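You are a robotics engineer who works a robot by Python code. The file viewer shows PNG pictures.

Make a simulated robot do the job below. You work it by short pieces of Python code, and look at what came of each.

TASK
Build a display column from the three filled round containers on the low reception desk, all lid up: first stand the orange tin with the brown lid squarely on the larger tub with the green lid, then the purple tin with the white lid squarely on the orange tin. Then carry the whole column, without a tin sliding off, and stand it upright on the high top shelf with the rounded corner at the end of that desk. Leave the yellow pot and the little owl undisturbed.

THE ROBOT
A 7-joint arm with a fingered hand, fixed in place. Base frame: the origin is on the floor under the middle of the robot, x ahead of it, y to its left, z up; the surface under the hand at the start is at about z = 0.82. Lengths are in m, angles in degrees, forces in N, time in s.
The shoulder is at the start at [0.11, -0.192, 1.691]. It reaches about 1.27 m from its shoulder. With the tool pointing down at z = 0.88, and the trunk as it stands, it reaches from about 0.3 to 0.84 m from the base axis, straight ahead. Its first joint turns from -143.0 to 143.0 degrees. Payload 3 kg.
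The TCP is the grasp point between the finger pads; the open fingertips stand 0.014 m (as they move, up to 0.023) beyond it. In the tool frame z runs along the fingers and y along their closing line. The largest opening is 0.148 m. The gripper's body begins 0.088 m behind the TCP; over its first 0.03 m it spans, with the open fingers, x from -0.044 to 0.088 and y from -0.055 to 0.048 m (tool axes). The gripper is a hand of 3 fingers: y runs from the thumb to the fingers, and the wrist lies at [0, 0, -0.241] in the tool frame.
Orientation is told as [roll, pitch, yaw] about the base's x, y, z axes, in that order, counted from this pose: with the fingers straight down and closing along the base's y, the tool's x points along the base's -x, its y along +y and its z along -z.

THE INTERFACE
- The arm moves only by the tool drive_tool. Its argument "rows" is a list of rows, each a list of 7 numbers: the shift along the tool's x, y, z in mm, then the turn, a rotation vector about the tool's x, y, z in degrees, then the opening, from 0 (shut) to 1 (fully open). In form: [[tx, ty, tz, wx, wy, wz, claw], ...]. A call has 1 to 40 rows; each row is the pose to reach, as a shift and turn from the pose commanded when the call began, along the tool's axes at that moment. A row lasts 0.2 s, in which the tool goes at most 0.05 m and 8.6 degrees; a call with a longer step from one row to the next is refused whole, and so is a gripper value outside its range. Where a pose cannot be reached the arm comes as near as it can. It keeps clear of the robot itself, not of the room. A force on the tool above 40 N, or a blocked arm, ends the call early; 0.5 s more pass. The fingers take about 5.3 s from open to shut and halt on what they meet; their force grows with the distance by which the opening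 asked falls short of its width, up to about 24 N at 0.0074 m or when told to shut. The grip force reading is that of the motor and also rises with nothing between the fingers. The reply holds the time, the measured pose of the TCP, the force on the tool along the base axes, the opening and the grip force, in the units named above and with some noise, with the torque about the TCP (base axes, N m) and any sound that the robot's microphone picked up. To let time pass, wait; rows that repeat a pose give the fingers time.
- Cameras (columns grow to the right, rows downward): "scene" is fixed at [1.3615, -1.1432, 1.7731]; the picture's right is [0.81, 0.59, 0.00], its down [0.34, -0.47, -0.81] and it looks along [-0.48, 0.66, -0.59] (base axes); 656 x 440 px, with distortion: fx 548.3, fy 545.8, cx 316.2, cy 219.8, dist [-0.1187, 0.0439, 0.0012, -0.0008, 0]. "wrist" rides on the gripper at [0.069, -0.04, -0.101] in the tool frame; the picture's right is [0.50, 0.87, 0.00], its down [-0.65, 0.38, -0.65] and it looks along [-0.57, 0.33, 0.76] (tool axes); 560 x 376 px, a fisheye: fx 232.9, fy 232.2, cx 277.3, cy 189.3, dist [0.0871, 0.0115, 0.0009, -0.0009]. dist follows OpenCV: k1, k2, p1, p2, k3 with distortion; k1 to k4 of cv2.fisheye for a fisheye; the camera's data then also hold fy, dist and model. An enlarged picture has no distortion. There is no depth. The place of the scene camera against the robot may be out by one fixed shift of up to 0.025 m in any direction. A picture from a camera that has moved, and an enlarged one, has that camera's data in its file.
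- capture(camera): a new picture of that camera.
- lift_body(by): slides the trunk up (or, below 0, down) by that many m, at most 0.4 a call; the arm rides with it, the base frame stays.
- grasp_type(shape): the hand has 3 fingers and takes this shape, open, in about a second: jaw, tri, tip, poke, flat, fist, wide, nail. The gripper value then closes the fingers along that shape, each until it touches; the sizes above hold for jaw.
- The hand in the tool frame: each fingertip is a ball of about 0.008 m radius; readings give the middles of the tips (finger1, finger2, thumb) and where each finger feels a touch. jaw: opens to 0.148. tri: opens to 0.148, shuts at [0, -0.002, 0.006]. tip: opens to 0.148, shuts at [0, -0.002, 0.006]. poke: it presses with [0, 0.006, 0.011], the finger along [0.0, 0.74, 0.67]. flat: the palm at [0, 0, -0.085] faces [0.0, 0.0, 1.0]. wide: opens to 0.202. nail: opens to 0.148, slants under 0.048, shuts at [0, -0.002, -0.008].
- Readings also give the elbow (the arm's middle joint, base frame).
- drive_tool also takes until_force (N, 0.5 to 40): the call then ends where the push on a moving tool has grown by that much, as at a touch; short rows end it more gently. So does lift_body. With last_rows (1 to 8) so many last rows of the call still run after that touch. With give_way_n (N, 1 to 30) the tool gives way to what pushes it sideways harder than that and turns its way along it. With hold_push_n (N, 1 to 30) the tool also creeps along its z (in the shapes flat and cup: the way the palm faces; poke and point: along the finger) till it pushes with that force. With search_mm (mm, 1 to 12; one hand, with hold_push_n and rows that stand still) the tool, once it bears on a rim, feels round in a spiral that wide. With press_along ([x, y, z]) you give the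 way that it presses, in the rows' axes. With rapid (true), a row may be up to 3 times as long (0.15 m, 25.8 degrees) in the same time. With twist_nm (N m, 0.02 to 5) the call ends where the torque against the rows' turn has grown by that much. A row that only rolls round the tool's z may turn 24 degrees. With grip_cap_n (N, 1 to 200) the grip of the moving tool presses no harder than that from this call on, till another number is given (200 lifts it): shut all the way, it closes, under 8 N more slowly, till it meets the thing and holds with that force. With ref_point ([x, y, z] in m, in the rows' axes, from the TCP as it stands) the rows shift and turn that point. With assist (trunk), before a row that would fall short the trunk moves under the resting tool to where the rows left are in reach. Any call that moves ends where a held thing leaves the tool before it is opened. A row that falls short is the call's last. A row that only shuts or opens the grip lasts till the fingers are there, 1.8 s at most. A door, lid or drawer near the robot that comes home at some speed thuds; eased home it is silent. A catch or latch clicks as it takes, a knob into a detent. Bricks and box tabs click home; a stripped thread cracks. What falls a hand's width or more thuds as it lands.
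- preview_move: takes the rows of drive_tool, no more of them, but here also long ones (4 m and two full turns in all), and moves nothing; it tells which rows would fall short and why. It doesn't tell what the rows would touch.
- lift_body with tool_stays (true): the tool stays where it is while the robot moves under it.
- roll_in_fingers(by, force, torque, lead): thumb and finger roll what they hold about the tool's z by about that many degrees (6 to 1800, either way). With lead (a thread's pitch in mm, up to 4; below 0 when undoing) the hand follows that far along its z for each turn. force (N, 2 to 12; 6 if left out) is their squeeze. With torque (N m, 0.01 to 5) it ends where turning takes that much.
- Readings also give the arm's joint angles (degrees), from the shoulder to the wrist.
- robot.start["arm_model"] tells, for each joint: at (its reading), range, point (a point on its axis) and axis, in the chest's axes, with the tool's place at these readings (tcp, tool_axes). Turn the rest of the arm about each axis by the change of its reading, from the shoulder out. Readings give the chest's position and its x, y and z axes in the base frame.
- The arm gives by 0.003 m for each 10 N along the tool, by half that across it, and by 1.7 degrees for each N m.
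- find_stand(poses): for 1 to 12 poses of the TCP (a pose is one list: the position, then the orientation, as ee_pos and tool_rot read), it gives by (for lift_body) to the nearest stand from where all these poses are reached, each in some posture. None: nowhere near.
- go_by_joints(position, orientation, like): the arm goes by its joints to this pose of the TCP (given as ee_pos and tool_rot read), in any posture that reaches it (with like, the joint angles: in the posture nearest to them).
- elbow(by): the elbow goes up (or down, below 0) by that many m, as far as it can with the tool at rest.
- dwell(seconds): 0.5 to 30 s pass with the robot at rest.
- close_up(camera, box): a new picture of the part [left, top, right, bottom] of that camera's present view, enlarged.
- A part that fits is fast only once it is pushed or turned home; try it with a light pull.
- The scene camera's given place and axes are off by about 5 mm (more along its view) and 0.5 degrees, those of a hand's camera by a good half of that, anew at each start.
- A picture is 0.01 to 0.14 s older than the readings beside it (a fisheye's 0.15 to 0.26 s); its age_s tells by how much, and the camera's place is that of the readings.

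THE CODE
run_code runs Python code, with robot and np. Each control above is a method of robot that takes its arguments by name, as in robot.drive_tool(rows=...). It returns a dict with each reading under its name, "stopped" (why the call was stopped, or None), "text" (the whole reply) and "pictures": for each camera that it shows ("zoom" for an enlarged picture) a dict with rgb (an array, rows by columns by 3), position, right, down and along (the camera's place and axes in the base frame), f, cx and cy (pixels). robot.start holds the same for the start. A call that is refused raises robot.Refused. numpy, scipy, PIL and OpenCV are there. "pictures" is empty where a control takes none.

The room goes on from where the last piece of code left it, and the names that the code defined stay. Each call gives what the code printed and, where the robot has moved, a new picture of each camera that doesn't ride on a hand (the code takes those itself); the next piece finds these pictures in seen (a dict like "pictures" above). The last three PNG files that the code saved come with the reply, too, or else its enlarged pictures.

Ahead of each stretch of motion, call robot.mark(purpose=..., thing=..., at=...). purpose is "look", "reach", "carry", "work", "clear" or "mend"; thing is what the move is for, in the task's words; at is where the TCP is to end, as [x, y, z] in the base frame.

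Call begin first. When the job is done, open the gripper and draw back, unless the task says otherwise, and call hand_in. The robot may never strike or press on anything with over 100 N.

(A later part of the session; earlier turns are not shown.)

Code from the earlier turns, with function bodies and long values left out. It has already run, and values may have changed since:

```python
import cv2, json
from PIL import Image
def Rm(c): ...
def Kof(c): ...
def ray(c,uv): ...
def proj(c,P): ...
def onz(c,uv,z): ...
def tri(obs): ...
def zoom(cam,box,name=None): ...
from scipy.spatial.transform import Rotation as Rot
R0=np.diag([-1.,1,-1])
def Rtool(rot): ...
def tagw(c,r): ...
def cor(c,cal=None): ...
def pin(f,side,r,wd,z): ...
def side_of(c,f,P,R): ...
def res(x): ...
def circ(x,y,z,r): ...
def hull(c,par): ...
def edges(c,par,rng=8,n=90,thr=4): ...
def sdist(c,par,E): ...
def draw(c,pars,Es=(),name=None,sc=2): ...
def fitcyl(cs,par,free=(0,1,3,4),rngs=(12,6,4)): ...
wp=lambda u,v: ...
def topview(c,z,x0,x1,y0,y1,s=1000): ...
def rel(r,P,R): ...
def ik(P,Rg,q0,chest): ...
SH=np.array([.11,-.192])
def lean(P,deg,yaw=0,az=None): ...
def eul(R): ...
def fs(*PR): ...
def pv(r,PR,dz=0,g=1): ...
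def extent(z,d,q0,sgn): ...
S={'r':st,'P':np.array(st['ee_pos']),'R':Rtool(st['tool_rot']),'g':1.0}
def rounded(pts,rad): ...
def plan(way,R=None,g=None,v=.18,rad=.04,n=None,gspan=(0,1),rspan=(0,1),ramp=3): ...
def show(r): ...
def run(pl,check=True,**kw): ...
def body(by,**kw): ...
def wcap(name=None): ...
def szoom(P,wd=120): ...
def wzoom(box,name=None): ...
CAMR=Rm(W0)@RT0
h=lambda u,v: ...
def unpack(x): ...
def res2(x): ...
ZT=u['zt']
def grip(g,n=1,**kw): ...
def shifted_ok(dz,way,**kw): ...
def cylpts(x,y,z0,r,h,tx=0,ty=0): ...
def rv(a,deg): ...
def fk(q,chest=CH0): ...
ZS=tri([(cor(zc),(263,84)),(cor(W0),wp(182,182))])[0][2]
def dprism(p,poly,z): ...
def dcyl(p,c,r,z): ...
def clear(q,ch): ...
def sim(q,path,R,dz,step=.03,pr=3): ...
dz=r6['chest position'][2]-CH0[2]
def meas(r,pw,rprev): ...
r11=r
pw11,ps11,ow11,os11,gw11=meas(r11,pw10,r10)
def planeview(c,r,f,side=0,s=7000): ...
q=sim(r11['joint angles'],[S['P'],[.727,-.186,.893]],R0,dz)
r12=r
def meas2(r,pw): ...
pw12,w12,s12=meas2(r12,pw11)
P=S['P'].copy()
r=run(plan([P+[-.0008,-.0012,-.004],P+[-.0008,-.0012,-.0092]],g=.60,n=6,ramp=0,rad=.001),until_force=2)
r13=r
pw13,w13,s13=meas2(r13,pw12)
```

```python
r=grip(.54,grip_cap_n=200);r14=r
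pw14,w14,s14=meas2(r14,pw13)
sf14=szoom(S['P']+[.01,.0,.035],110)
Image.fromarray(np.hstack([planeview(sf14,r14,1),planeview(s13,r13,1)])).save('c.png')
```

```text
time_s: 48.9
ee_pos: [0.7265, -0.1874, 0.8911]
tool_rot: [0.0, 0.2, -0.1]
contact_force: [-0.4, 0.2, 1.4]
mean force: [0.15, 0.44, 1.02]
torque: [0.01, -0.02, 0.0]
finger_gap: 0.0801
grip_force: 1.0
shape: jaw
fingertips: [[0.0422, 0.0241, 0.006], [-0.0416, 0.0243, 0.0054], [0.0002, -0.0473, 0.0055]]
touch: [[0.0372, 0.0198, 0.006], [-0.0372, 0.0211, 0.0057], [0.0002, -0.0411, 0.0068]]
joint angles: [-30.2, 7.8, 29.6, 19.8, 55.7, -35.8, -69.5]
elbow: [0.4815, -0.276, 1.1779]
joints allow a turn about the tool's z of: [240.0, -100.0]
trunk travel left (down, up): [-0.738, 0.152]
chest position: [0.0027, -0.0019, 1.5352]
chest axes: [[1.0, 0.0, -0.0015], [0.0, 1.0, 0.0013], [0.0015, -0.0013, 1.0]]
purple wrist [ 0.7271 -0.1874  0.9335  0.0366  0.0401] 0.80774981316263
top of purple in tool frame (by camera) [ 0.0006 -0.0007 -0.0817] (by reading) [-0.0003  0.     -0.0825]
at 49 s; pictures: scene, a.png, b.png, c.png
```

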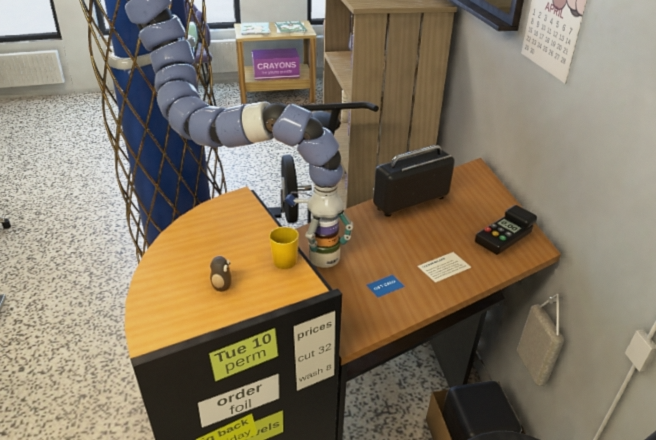

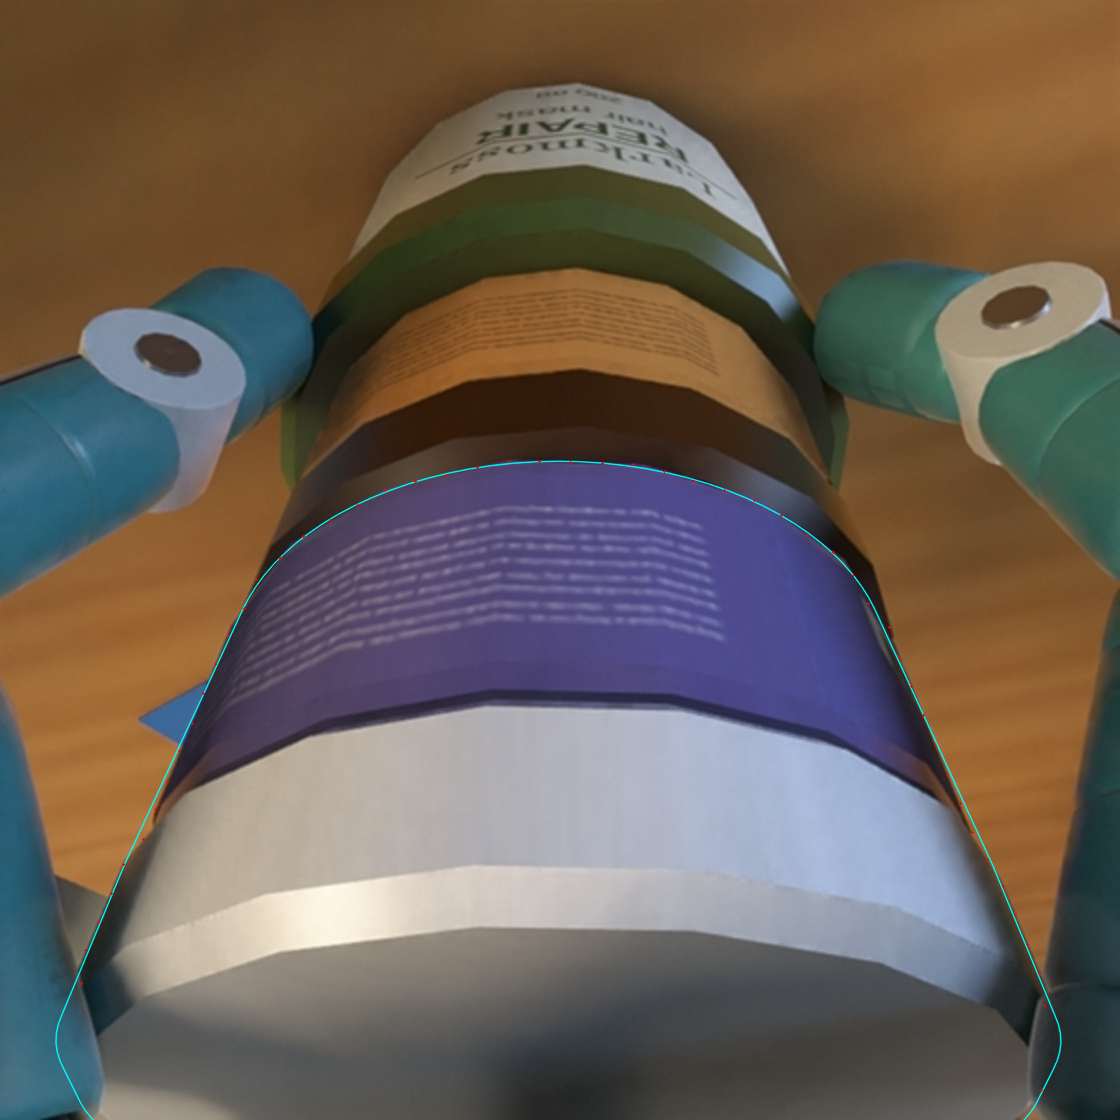

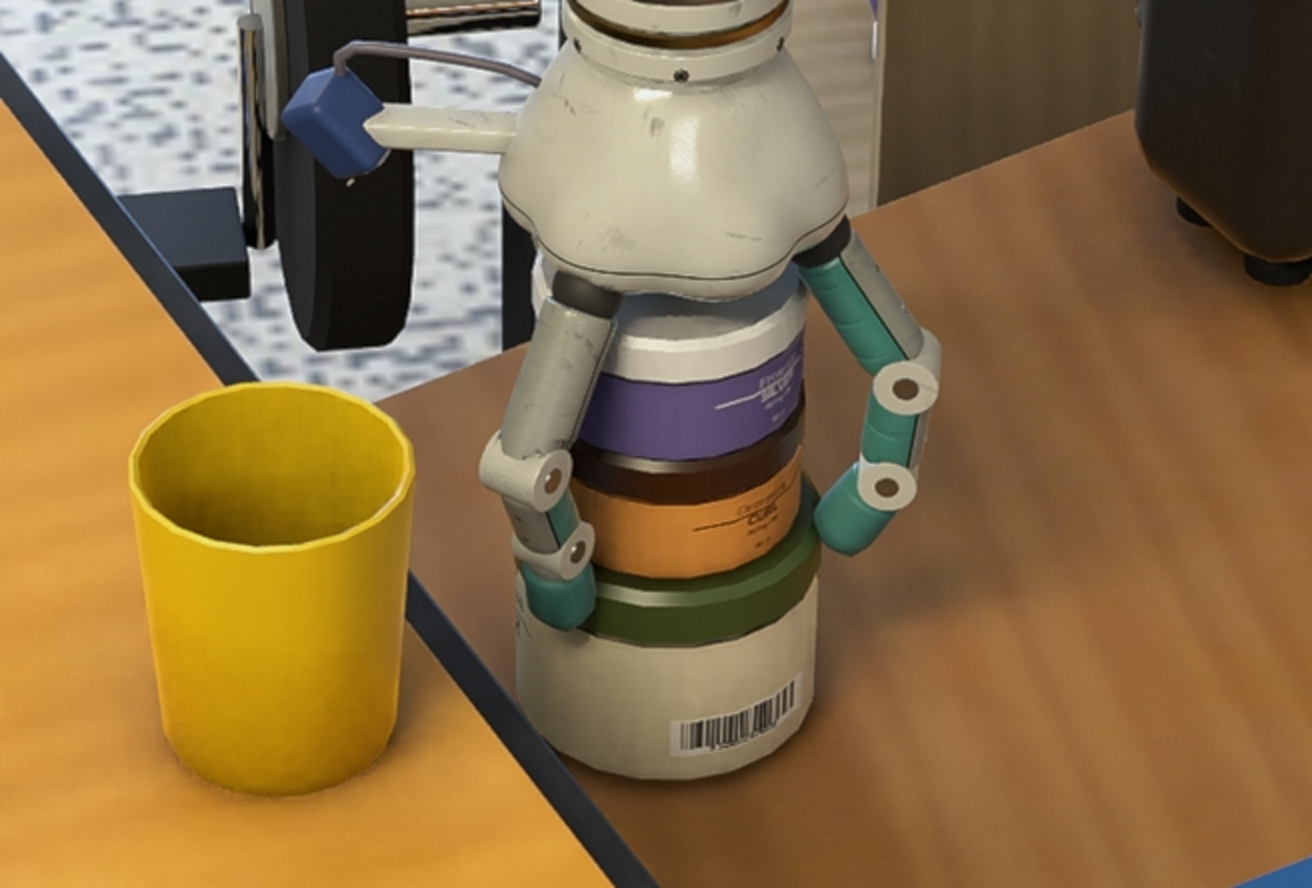

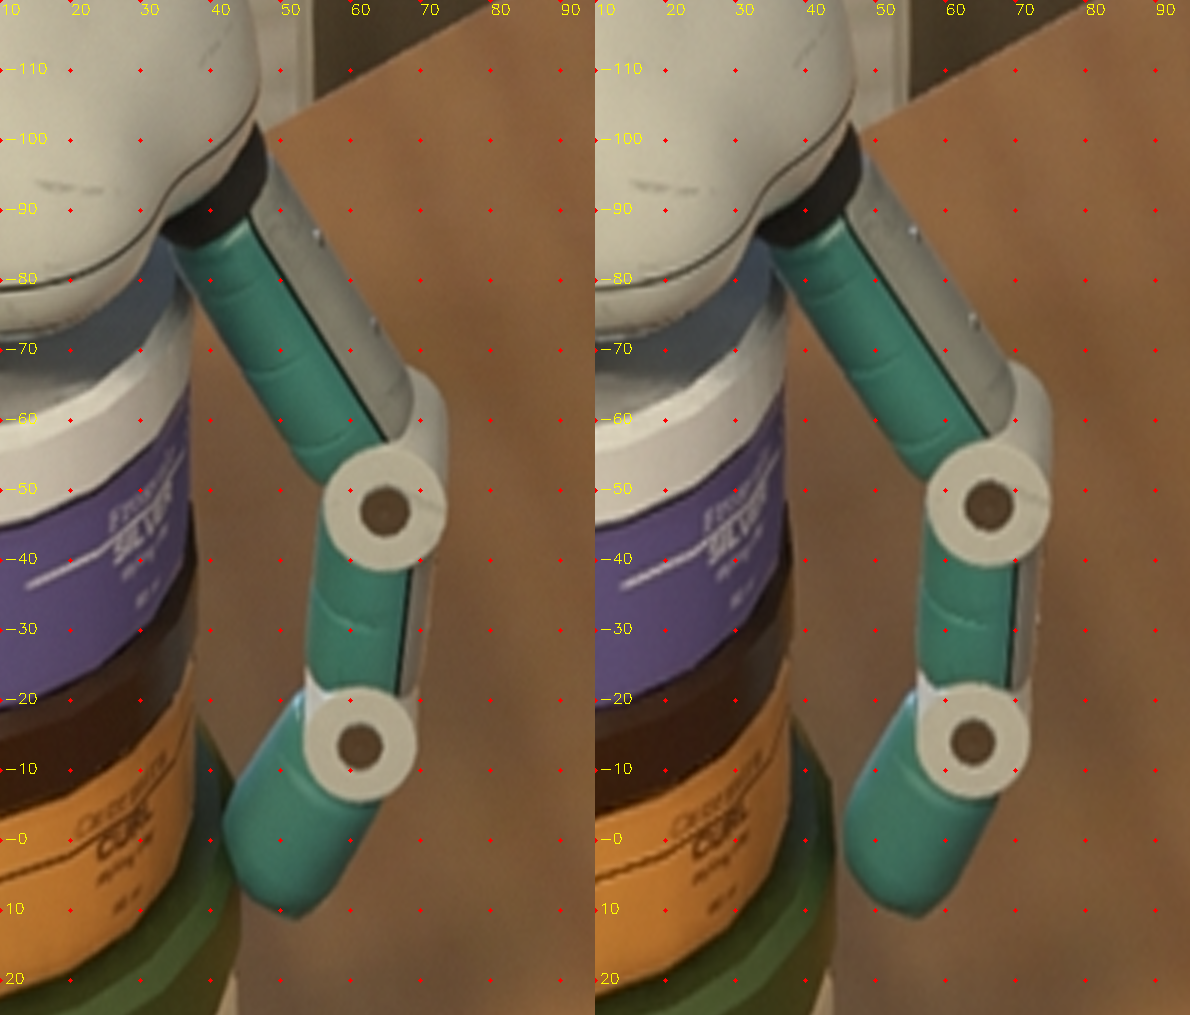

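```python
robot.mark(purpose='reach',thing='tub with the green lid, under the column',at=[.7265,-.1874,.887])
P=S['P'].copy()
r=run(plan([P+[0,0,-.005]],n=7,ramp=0),until_force=5);r15=r
pw15,w15,s15=meas2(r15,pw14)
sf15=szoom(S['P']+[.01,.0,.035],110)
Image.fromarray(np.hstack([planeview(sf15,r15,1),planeview(sf14,r14,1)])).save('c.png')
```

```text
STOPPED stopped in row 6: the force on the tool changed by as much as was asked; the commanded pose now lies on the row's line, as far along as the tool got
cmd [ 0.7285 -0.1865  0.8915] [ 0.   0.1 -0.1]
time_s: 50.5
ee_pos: [0.7285, -0.1865, 0.8915]
tool_rot: [0.0, 0.1, -0.1]
contact_force: [-0.6, 0.2, 3.3]
torque: [0.03, -0.07, 0.01]
finger_gap: 0.0805
grip_force: 2.0
shape: jaw
fingertips: [[0.0422, 0.0241, 0.006], [-0.0416, 0.0243, 0.0054], [0.0002, -0.0473, 0.0055]]
touch: [[0.0374, 0.0213, 0.0058], [-0.0358, 0.0212, 0.0062], [-0.0003, -0.0367, -0.0759]]
joint angles: [-30.2, 7.8, 29.5, 19.8, 55.5, -35.8, -69.7]
elbow: [0.4796, -0.2752, 1.1821]
joints allow a turn about the tool's z of: [240.0, -100.0]
trunk travel left (down, up): [-0.738, 0.152]
chest position: [0.0016, -0.0021, 1.5343]
chest axes: [[1.0, 0.0, -0.0014], [0.0, 1.0, 0.0013], [0.0014, -0.0013, 1.0]]
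stopped in row 6: the force on the tool changed by as much as was asked; the commanded pose now lies on the row's line, as far along as the tool got
purple wrist [ 0.7274 -0.1865  0.9341  0.0366  0.0401] 0.5951254879562953
top of purple in tool frame (by camera) [ 0.001  -0.0008 -0.0827] (by reading) [ 0.0012  0.     -0.0827]
at 51 s; pictures: scene, a.png, b.png, c.png
```

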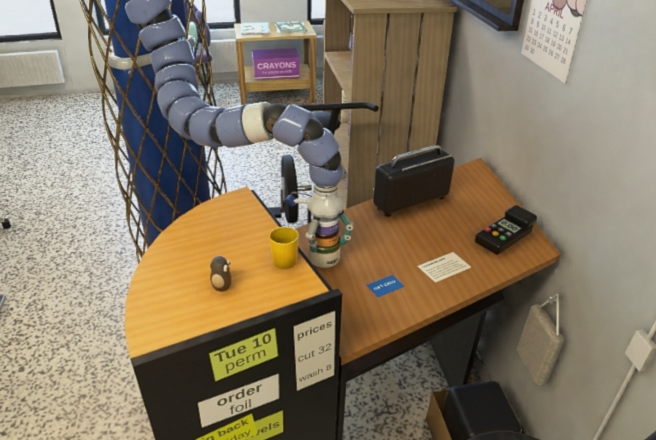

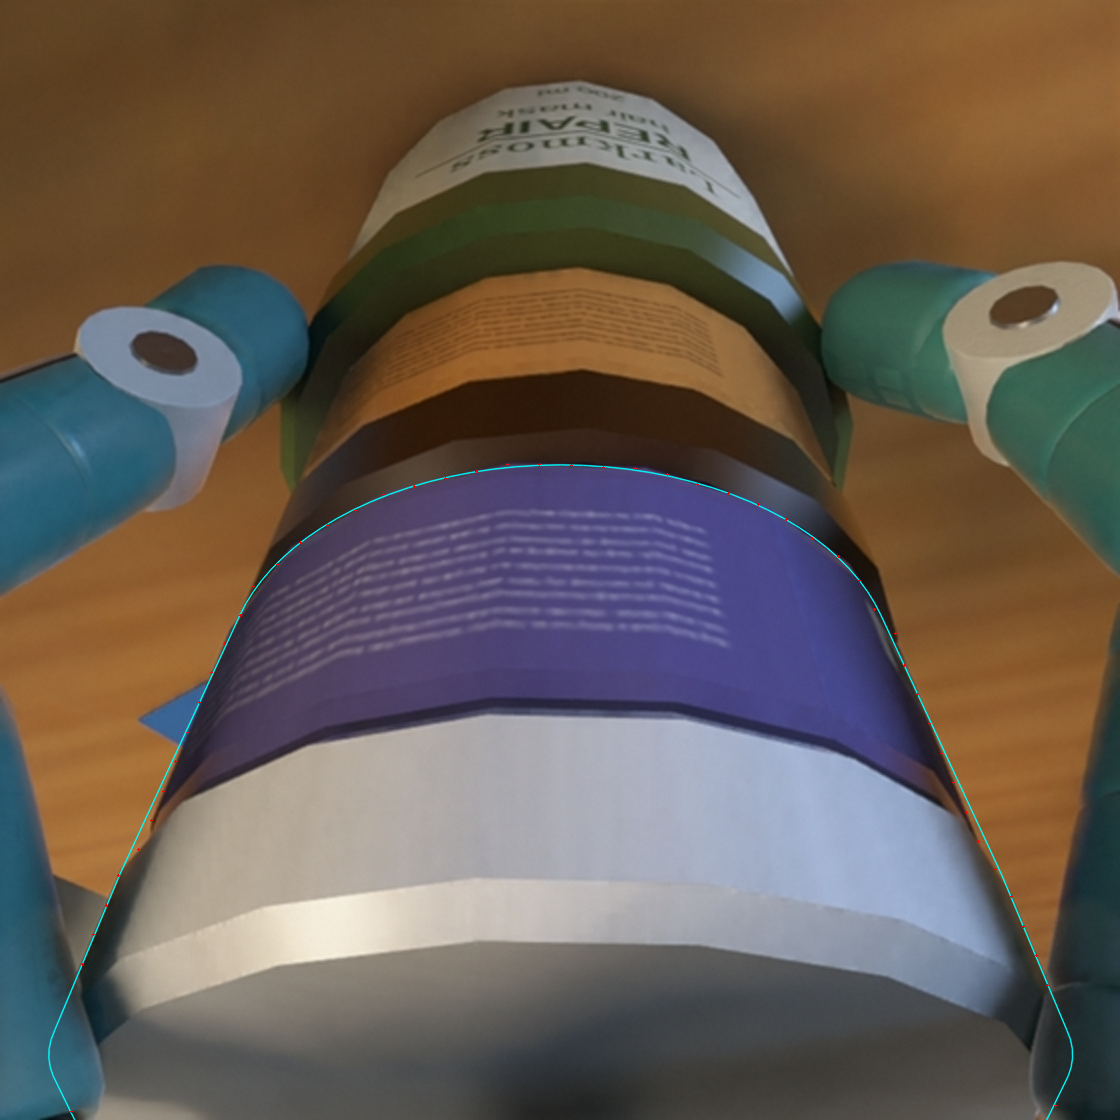

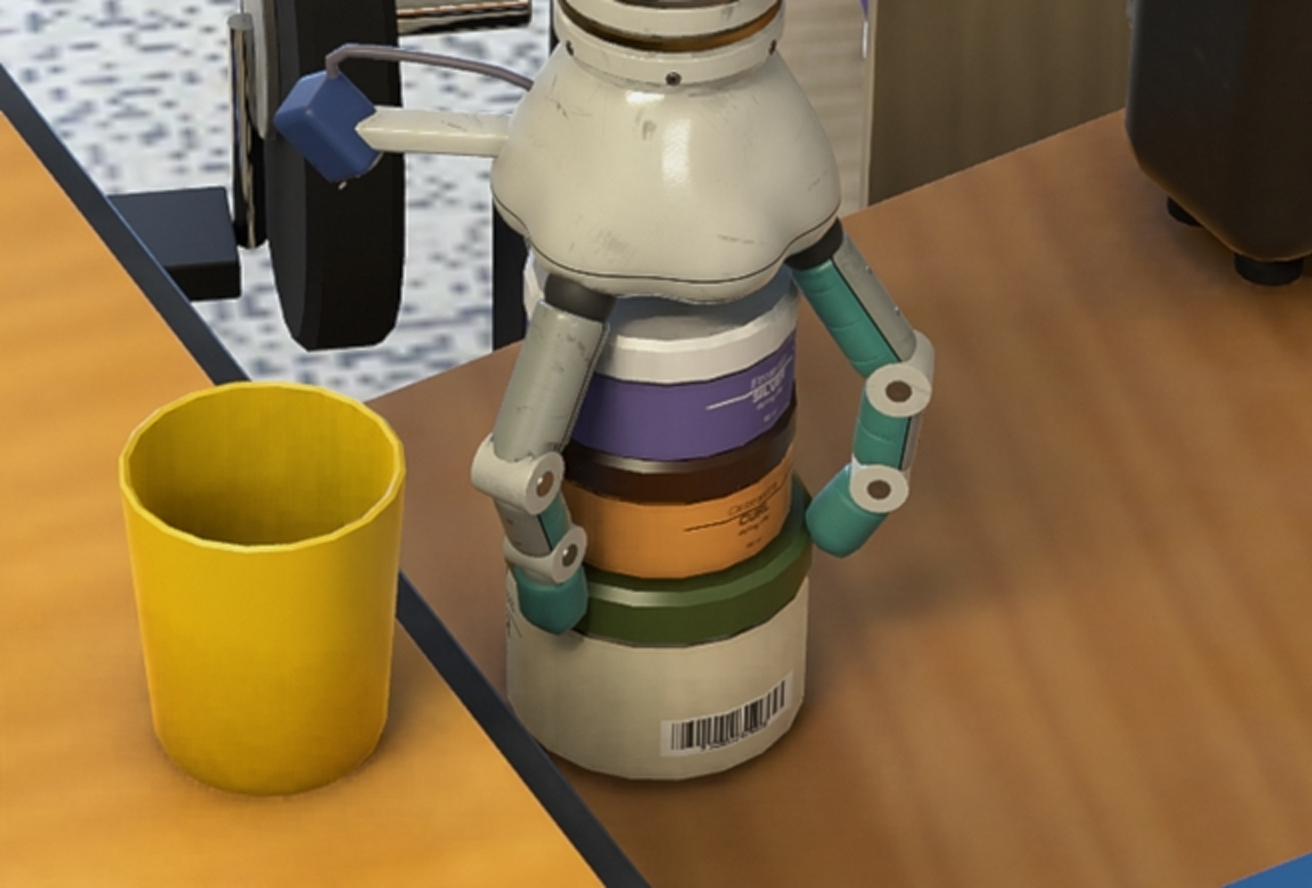

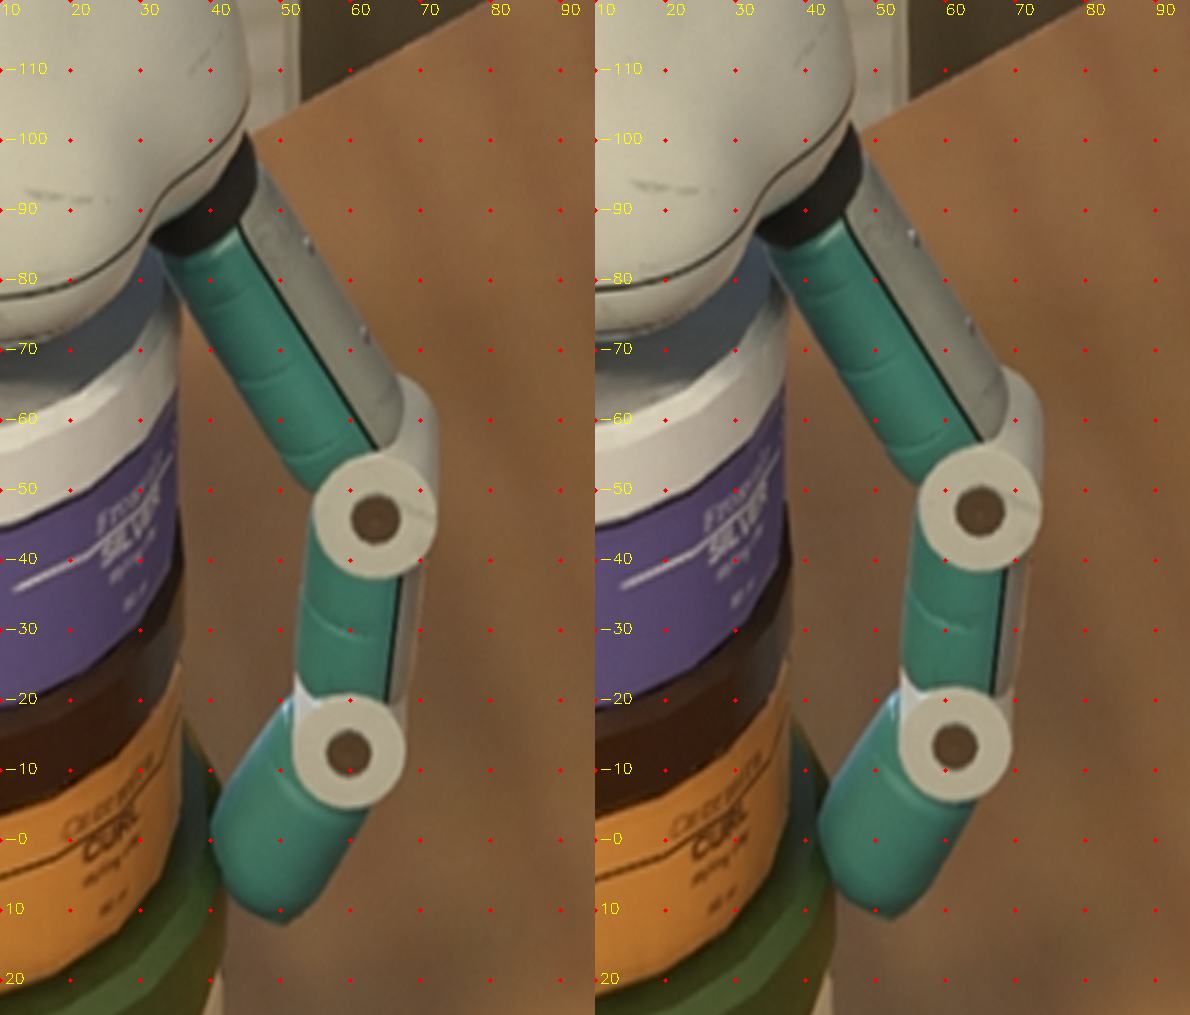

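```python
r=grip(.485);r16=r
pw16,w16,s16=meas2(r16,pw15)
sf16=szoom(S['P']+[.01,.0,.035],110)
Image.fromarray(np.hstack([planeview(sf16,r16,1),planeview(sf15,r15,1)])).save('c.png')
```

```text
time_s: 51.6
ee_pos: [0.7285, -0.1865, 0.8914]
tool_rot: [0.0, 0.1, -0.1]
contact_force: [-1.1, 0.8, 0.8]
mean force: [-0.4, 0.58, 1.19]
torque: [0.04, -0.04, -0.04]
finger_gap: 0.0768
grip_force: 16.8
shape: jaw
fingertips: [[0.0402, 0.0245, 0.0064], [-0.0395, 0.0245, 0.0058], [0.0001, -0.0457, 0.0054]]
touch: [[0.0366, 0.0211, 0.0049], [-0.0354, 0.0204, 0.0062], [-0.0012, -0.0404, 0.0061]]
joint angles: [-30.2, 7.8, 29.5, 19.7, 55.5, -35.8, -69.7]
elbow: [0.4796, -0.2752, 1.1821]
joints allow a turn about the tool's z of: [240.0, -100.0]
trunk travel left (down, up): [-0.738, 0.152]
chest position: [0.0017, -0.0021, 1.5344]
chest axes: [[1.0, 0.0, -0.0015], [0.0, 1.0, 0.0013], [0.0015, -0.0013, 1.0]]
purple wrist [ 0.7275 -0.1865  0.9339  0.0366  0.0401] 0.6409365197022012
top of purple in tool frame (by camera) [ 0.0009 -0.0008 -0.0827] (by reading) [ 0.0011 -0.     -0.0827]
at 52 s; pictures: scene, a.png, b.png, c.png
```

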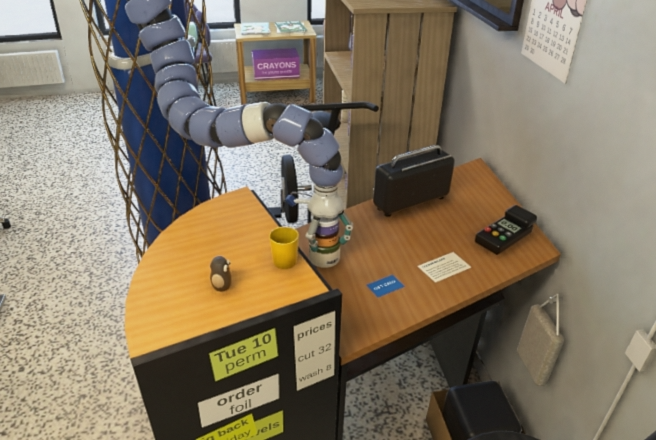

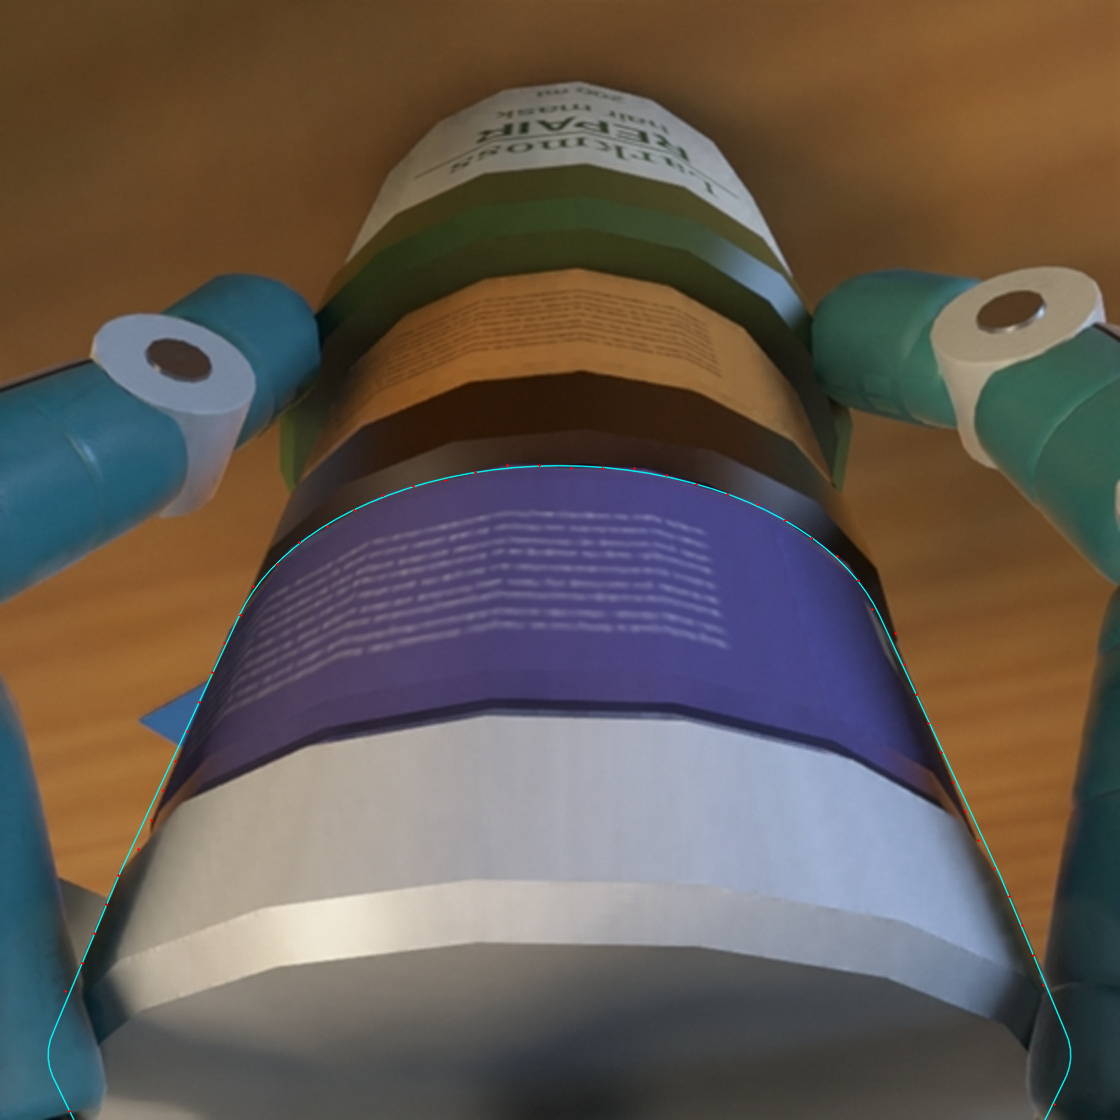

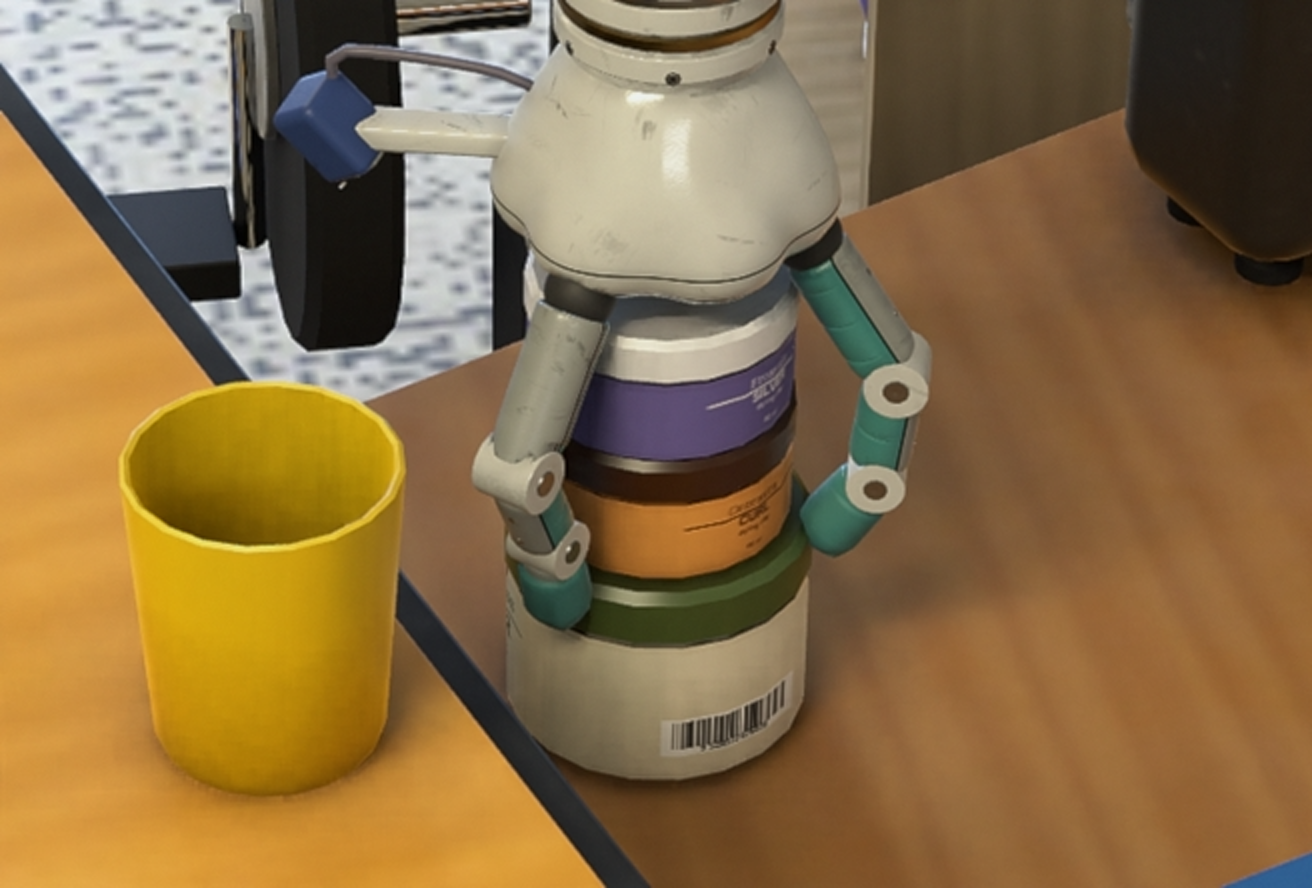

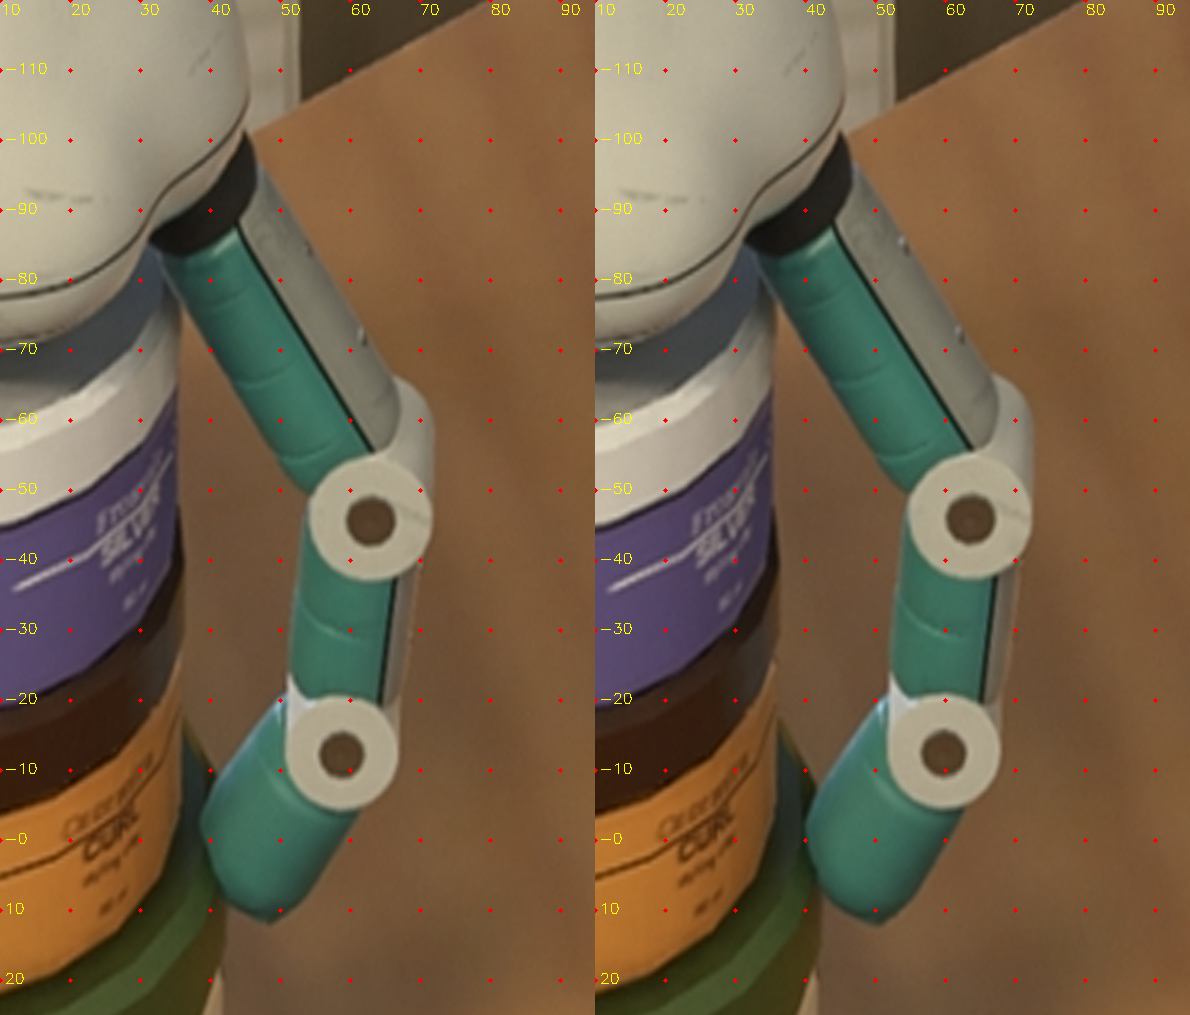

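```python
robot.mark(purpose='carry',thing='column of three containers',at=[.66,-.50,1.112])
P=S['P'].copy()
r=run(plan([P+[0,0,.009]],n=6,ramp=2));r17=r
pw=pw16.copy();pw[:3]+=np.array(r17['ee_pos'])-r16['ee_pos']
pw17,w17,s17=meas2(r17,pw)
def shift(a,b,box):
    x0,y0,x1,y1=[v//2 for v in box];A=cv2.cvtColor(a['rgb'],cv2.COLOR_RGB2GRAY).astype(np.float32);B=cv2.cvtColor(b['rgb'],cv2.COLOR_RGB2GRAY).astype(np.float32)
    hp=lambda I:cv2.GaussianBlur(I,(0,0),1)-cv2.GaussianBlur(I,(0,0),5)
    A,B=hp(A),hp(B);m=20
    Rr=cv2.matchTemplate(B[y0-m:y1+m,x0-m:x1+m],A[y0:y1,x0:x1],cv2.TM_CCOEFF_NORMED);_,v,_,(i,j)=cv2.minMaxLoc(Rr)
    sp=lambda l,c,r_:(l-r_)/(2*(l-2*c+r_))
    if 0<i<2*m and 0<j<2*m: return np.round([i-m+sp(*Rr[j,i-1:i+2]),j-m+sp(*Rr[j-1:j+2,i]),v],2)
    return [i-m,j-m,v]
BX={'tub':(420,90,740,240),'orange':(420,275,740,390),'purple':(400,490,760,670),'thumb':(110,310,250,410),'f1':(945,275,1075,360)}
def slips(a,b): print({k:list(map(float,shift(a,b,v))) for k,v in BX.items()})
print(w17['f']);slips(w16,w17)
```

```text
cmd [ 0.7285 -0.1865  0.9005] [ 0.   0.1 -0.1]
time_s: 53.3
ee_pos: [0.7278, -0.1871, 0.9012]
tool_rot: [-0.1, 0.2, -0.1]
contact_force: [0.1, 0.2, -3.8]
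torque: [0.06, 0.01, 0.02]
finger_gap: 0.0771
grip_force: 16.4
shape: jaw
fingertips: [[0.0402, 0.0245, 0.0064], [-0.0395, 0.0245, 0.0058], [0.0001, -0.0457, 0.0054]]
touch: [[0.0367, 0.0212, 0.0056], [-0.0357, 0.0211, 0.0066], [0.0008, -0.0409, 0.0054]]
joint angles: [-29.4, 7.9, 29.6, 20.2, 56.1, -36.3, -68.9]
elbow: [0.4805, -0.2785, 1.1851]
joints allow a turn about the tool's z of: [240.0, -100.0]
trunk travel left (down, up): [-0.738, 0.152]
chest position: [0.0017, -0.0018, 1.5355]
chest axes: [[1.0, 0.0, -0.0019], [0.0, 1.0, 0.0015], [0.0019, -0.0015, 1.0]]
purple wrist [ 0.727  -0.1877  0.9432  0.0366  0.0401] 0.5061481621686426
top of purple in tool frame (by camera) [ 0.0008 -0.0009 -0.0824] (by reading) [ 0.001  -0.0007 -0.0822]
411.4
{'tub': [-0.8, -0.84, 0.99], 'orange': [-0.85, -0.81, 0.99], 'purple': [-0.38, -1.19, 0.97], 'thumb': [-1.05, -0.7, 0.98], 'f1': [-0.67, 0.01, 0.99]}
at 53 s; pictures: scene, a.png, b.png, c.png
```

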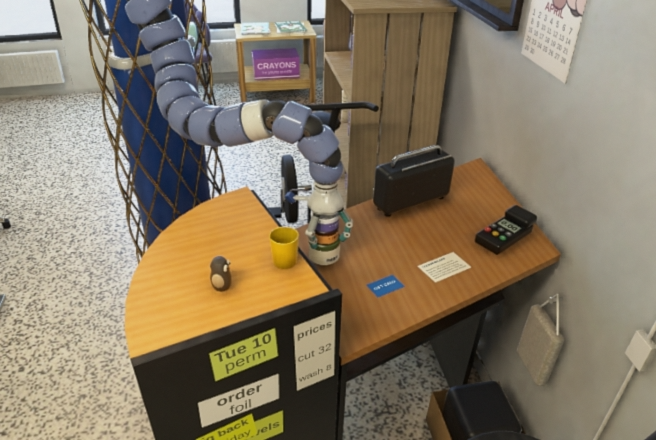

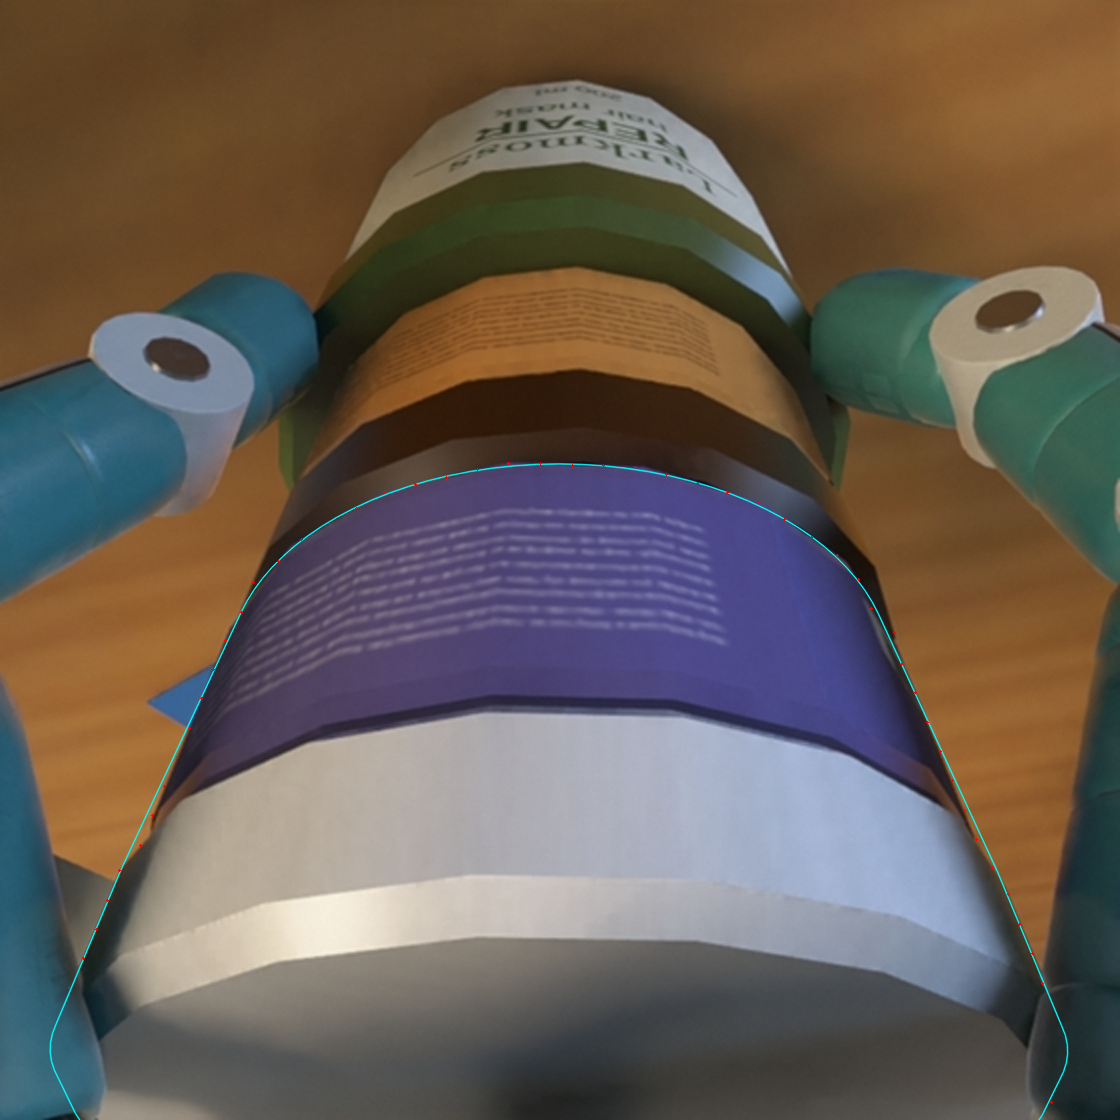

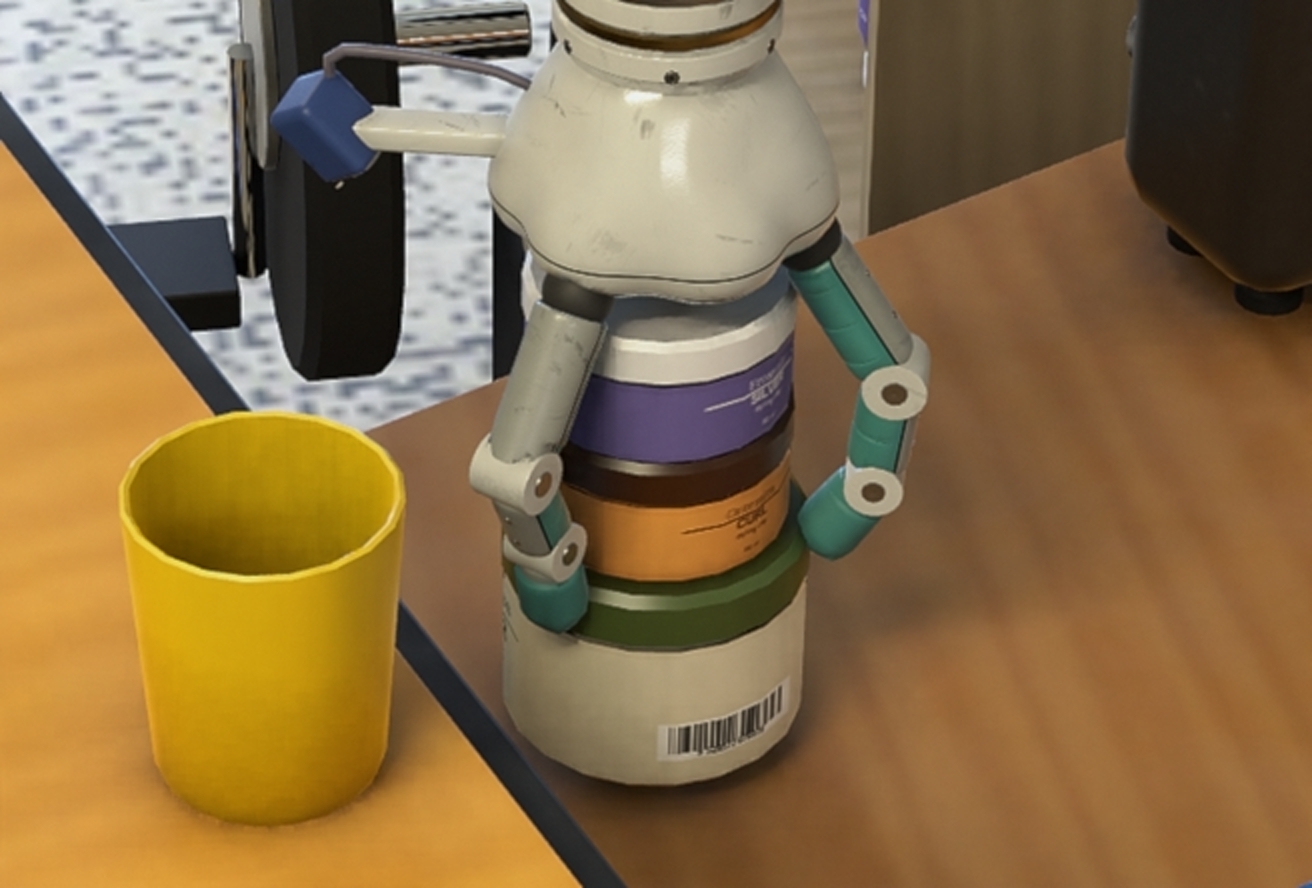

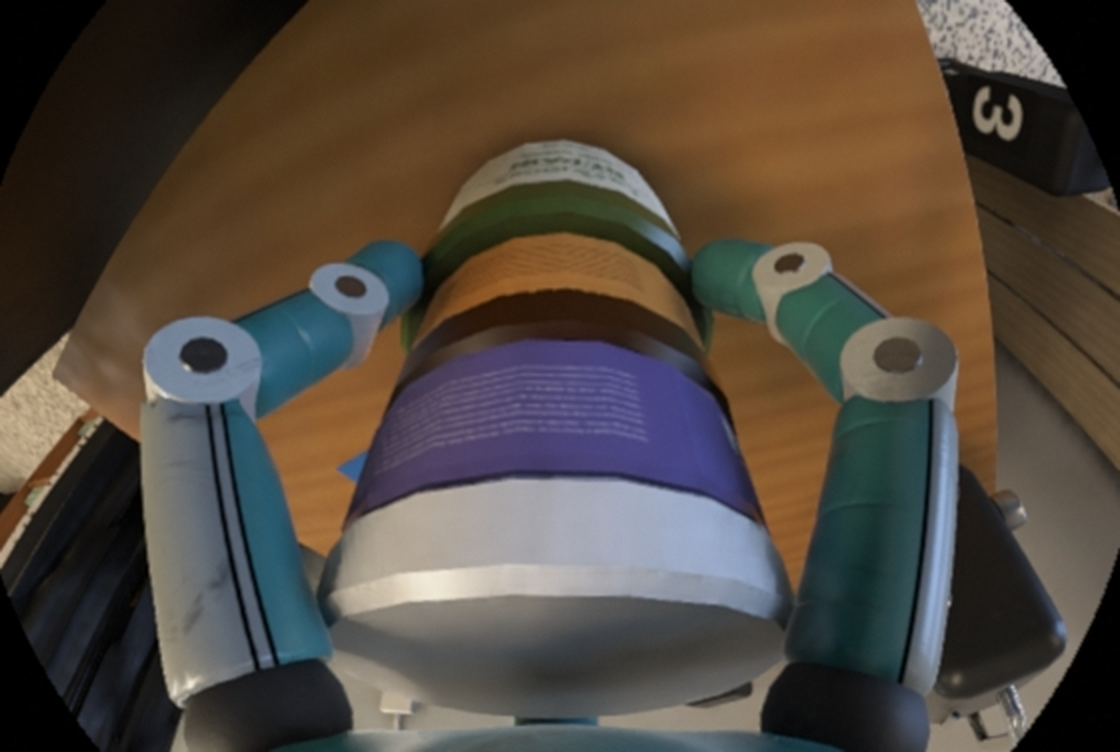

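```python
r=robot.dwell(seconds=2);S['r']=r;show(r);r18=r
w18=wzoom([160,60,395,330]);slips(w17,w18)
ZS0=ZS;print('shelf',ZS,'desk(same frame)',ZT, 'TCP at contact ~',.891+ZS-ZT)
E_=[.66,-.50]
way=[[.7285,-.1865,1.137],[.720,-.35,1.137],[*E_,1.137],[*E_,1.120]]
print(shifted_ok(.148,way,v=.10,rad=.06,ramp=4))
```

```text
time_s: 55.3
ee_pos: [0.7281, -0.1874, 0.9012]
tool_rot: [0.0, 0.2, -0.1]
contact_force: [-0.3, -1.2, -5.2]
mean force: [-0.05, 0.14, -4.45]
torque: [0.02, -0.02, 0.0]
finger_gap: 0.0771
grip_force: 16.8
shape: jaw
fingertips: [[0.0402, 0.0245, 0.0064], [-0.0395, 0.0245, 0.0058], [0.0001, -0.0457, 0.0054]]
touch: [[0.0362, 0.0207, 0.0057], [-0.0357, 0.0213, 0.006], [-0.0005, -0.0409, 0.0062]]
joint angles: [-29.4, 7.9, 29.6, 20.2, 56.1, -36.2, -69.0]
elbow: [0.4805, -0.2785, 1.1851]
trunk travel left (down, up): [-0.738, 0.152]
chest position: [0.0017, -0.0018, 1.5355]
chest axes: [[1.0, 0.0, -0.0019], [0.0, 1.0, 0.0015], [0.0019, -0.0015, 1.0]]
{'tub': [-0.0, -0.0, 1.0], 'orange': [-0.02, 0.01, 1.0], 'purple': [0.0, -0.01, 1.0], 'thumb': [-0.0, -0.01, 1.0], 'f1': [-0.01, -0.02, 1.0]}
shelf 1.0448734627388423 desk(same frame) 0.8258560829171678 TCP at contact ~ 1.1100173798216746
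every row is in reach
at 55 s; pictures: scene, 275_zoom.png
```

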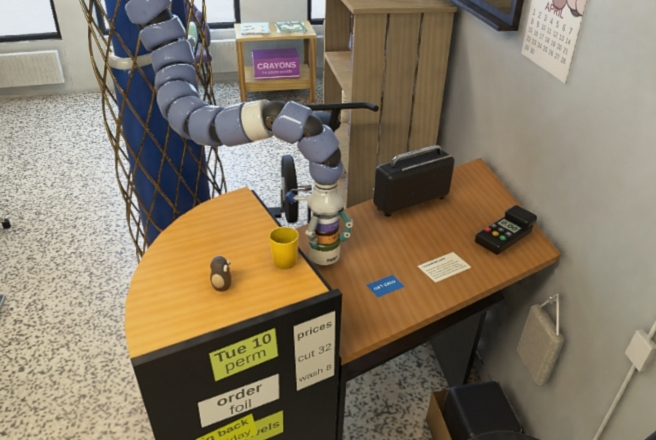

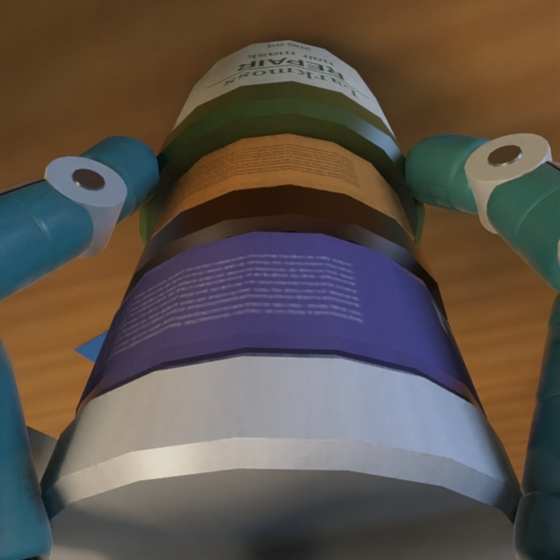

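```python
robot.mark(purpose='carry',thing='column of three containers',at=[.66,-.50,1.11])
r=body(.148);r19=r
w19=wzoom([160,60,395,330]);slips(w18,w19)
if not r['stopped'] and abs(shift(w18,w19,BX['tub'])[1])<.6 and abs(shift(w18,w19,BX['orange'])[1])<.6:
    way=[[.7285,-.1865,1.137],[.720,-.35,1.137],[*E_,1.137],[*E_,1.121]]
    r=run(plan(way,v=.10,rad=.06,ramp=4));r20=r
    w20=wzoom([160,60,395,330]);slips(w18,w20)
    W20=wcap('a.png');s20=szoom(S['P']+[0.02,0,0],230);draw(s20,[],name='b.png')
```

```text
cmd [ 0.7285 -0.1865  1.0485]
time_s: 57.7
ee_pos: [0.7285, -0.1869, 1.0472]
tool_rot: [0.0, 0.2, -0.1]
contact_force: [0.0, -0.1, -4.2]
torque: [0.03, 0.05, -0.02]
finger_gap: 0.0771
grip_force: 16.4
shape: jaw
fingertips: [[0.0402, 0.0245, 0.0064], [-0.0395, 0.0245, 0.0058], [0.0001, -0.0457, 0.0054]]
touch: [[0.0358, 0.0203, 0.006], [-0.0361, 0.0218, 0.0062], [-0.0003, -0.0406, 0.0059]]
joint angles: [-28.6, 7.9, 29.0, 20.3, 55.1, -36.4, -69.1]
elbow: [0.4816, -0.2755, 1.3302]
trunk travel left (down, up): [-0.886, 0.004]
chest position: [0.0029, -0.0023, 1.684]
chest axes: [[1.0, 0.0, -0.0019], [0.0, 1.0, 0.0015], [0.0019, -0.0015, 1.0]]
{'tub': [-0.01, -0.01, 0.95], 'orange': [-0.04, 0.04, 0.99], 'purple': [0.02, 0.02, 0.99], 'thumb': [0.05, -0.1, 0.98], 'f1': [0.01, 0.02, 0.99]}
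cmd [ 0.66  -0.5    1.121] [ 0.   0.1 -0.1]
time_s: 63.1
ee_pos: [0.6601, -0.5017, 1.1203]
tool_rot: [0.0, 0.2, -0.1]
contact_force: [-0.2, 0.1, -4.6]
torque: [-0.03, -0.03, 0.0]
finger_gap: 0.0771
grip_force: 16.2
shape: jaw
fingertips: [[0.0408, 0.0227, 0.0065], [-0.0395, 0.0245, 0.0058], [0.0001, -0.0457, 0.0054]]
touch: [[0.0371, 0.0209, 0.006], [-0.0361, 0.0212, 0.0052], [0.0002, -0.0408, 0.0057]]
joint angles: [-1.4, 9.3, 33.8, 20.3, 63.5, -38.0, -97.6]
elbow: [0.4001, -0.463, 1.3865]
joints allow a turn about the tool's z of: [270.0, -70.0]
trunk travel left (down, up): [-0.886, 0.004]
chest position: [0.0021, -0.0037, 1.6841]
chest axes: [[1.0, 0.0, -0.0017], [0.0, 1.0, 0.0023], [0.0017, -0.0023, 1.0]]
{'tub': [-0.21, -0.35, 0.94], 'orange': [0.04, -0.21, 0.96], 'purple': [-0.2, 0.11, 0.97], 'thumb': [0.17, 0.12, 0.75], 'f1': [0.2, -1.03, 0.9]}
at 63 s; pictures: scene, a.png, b.png
```

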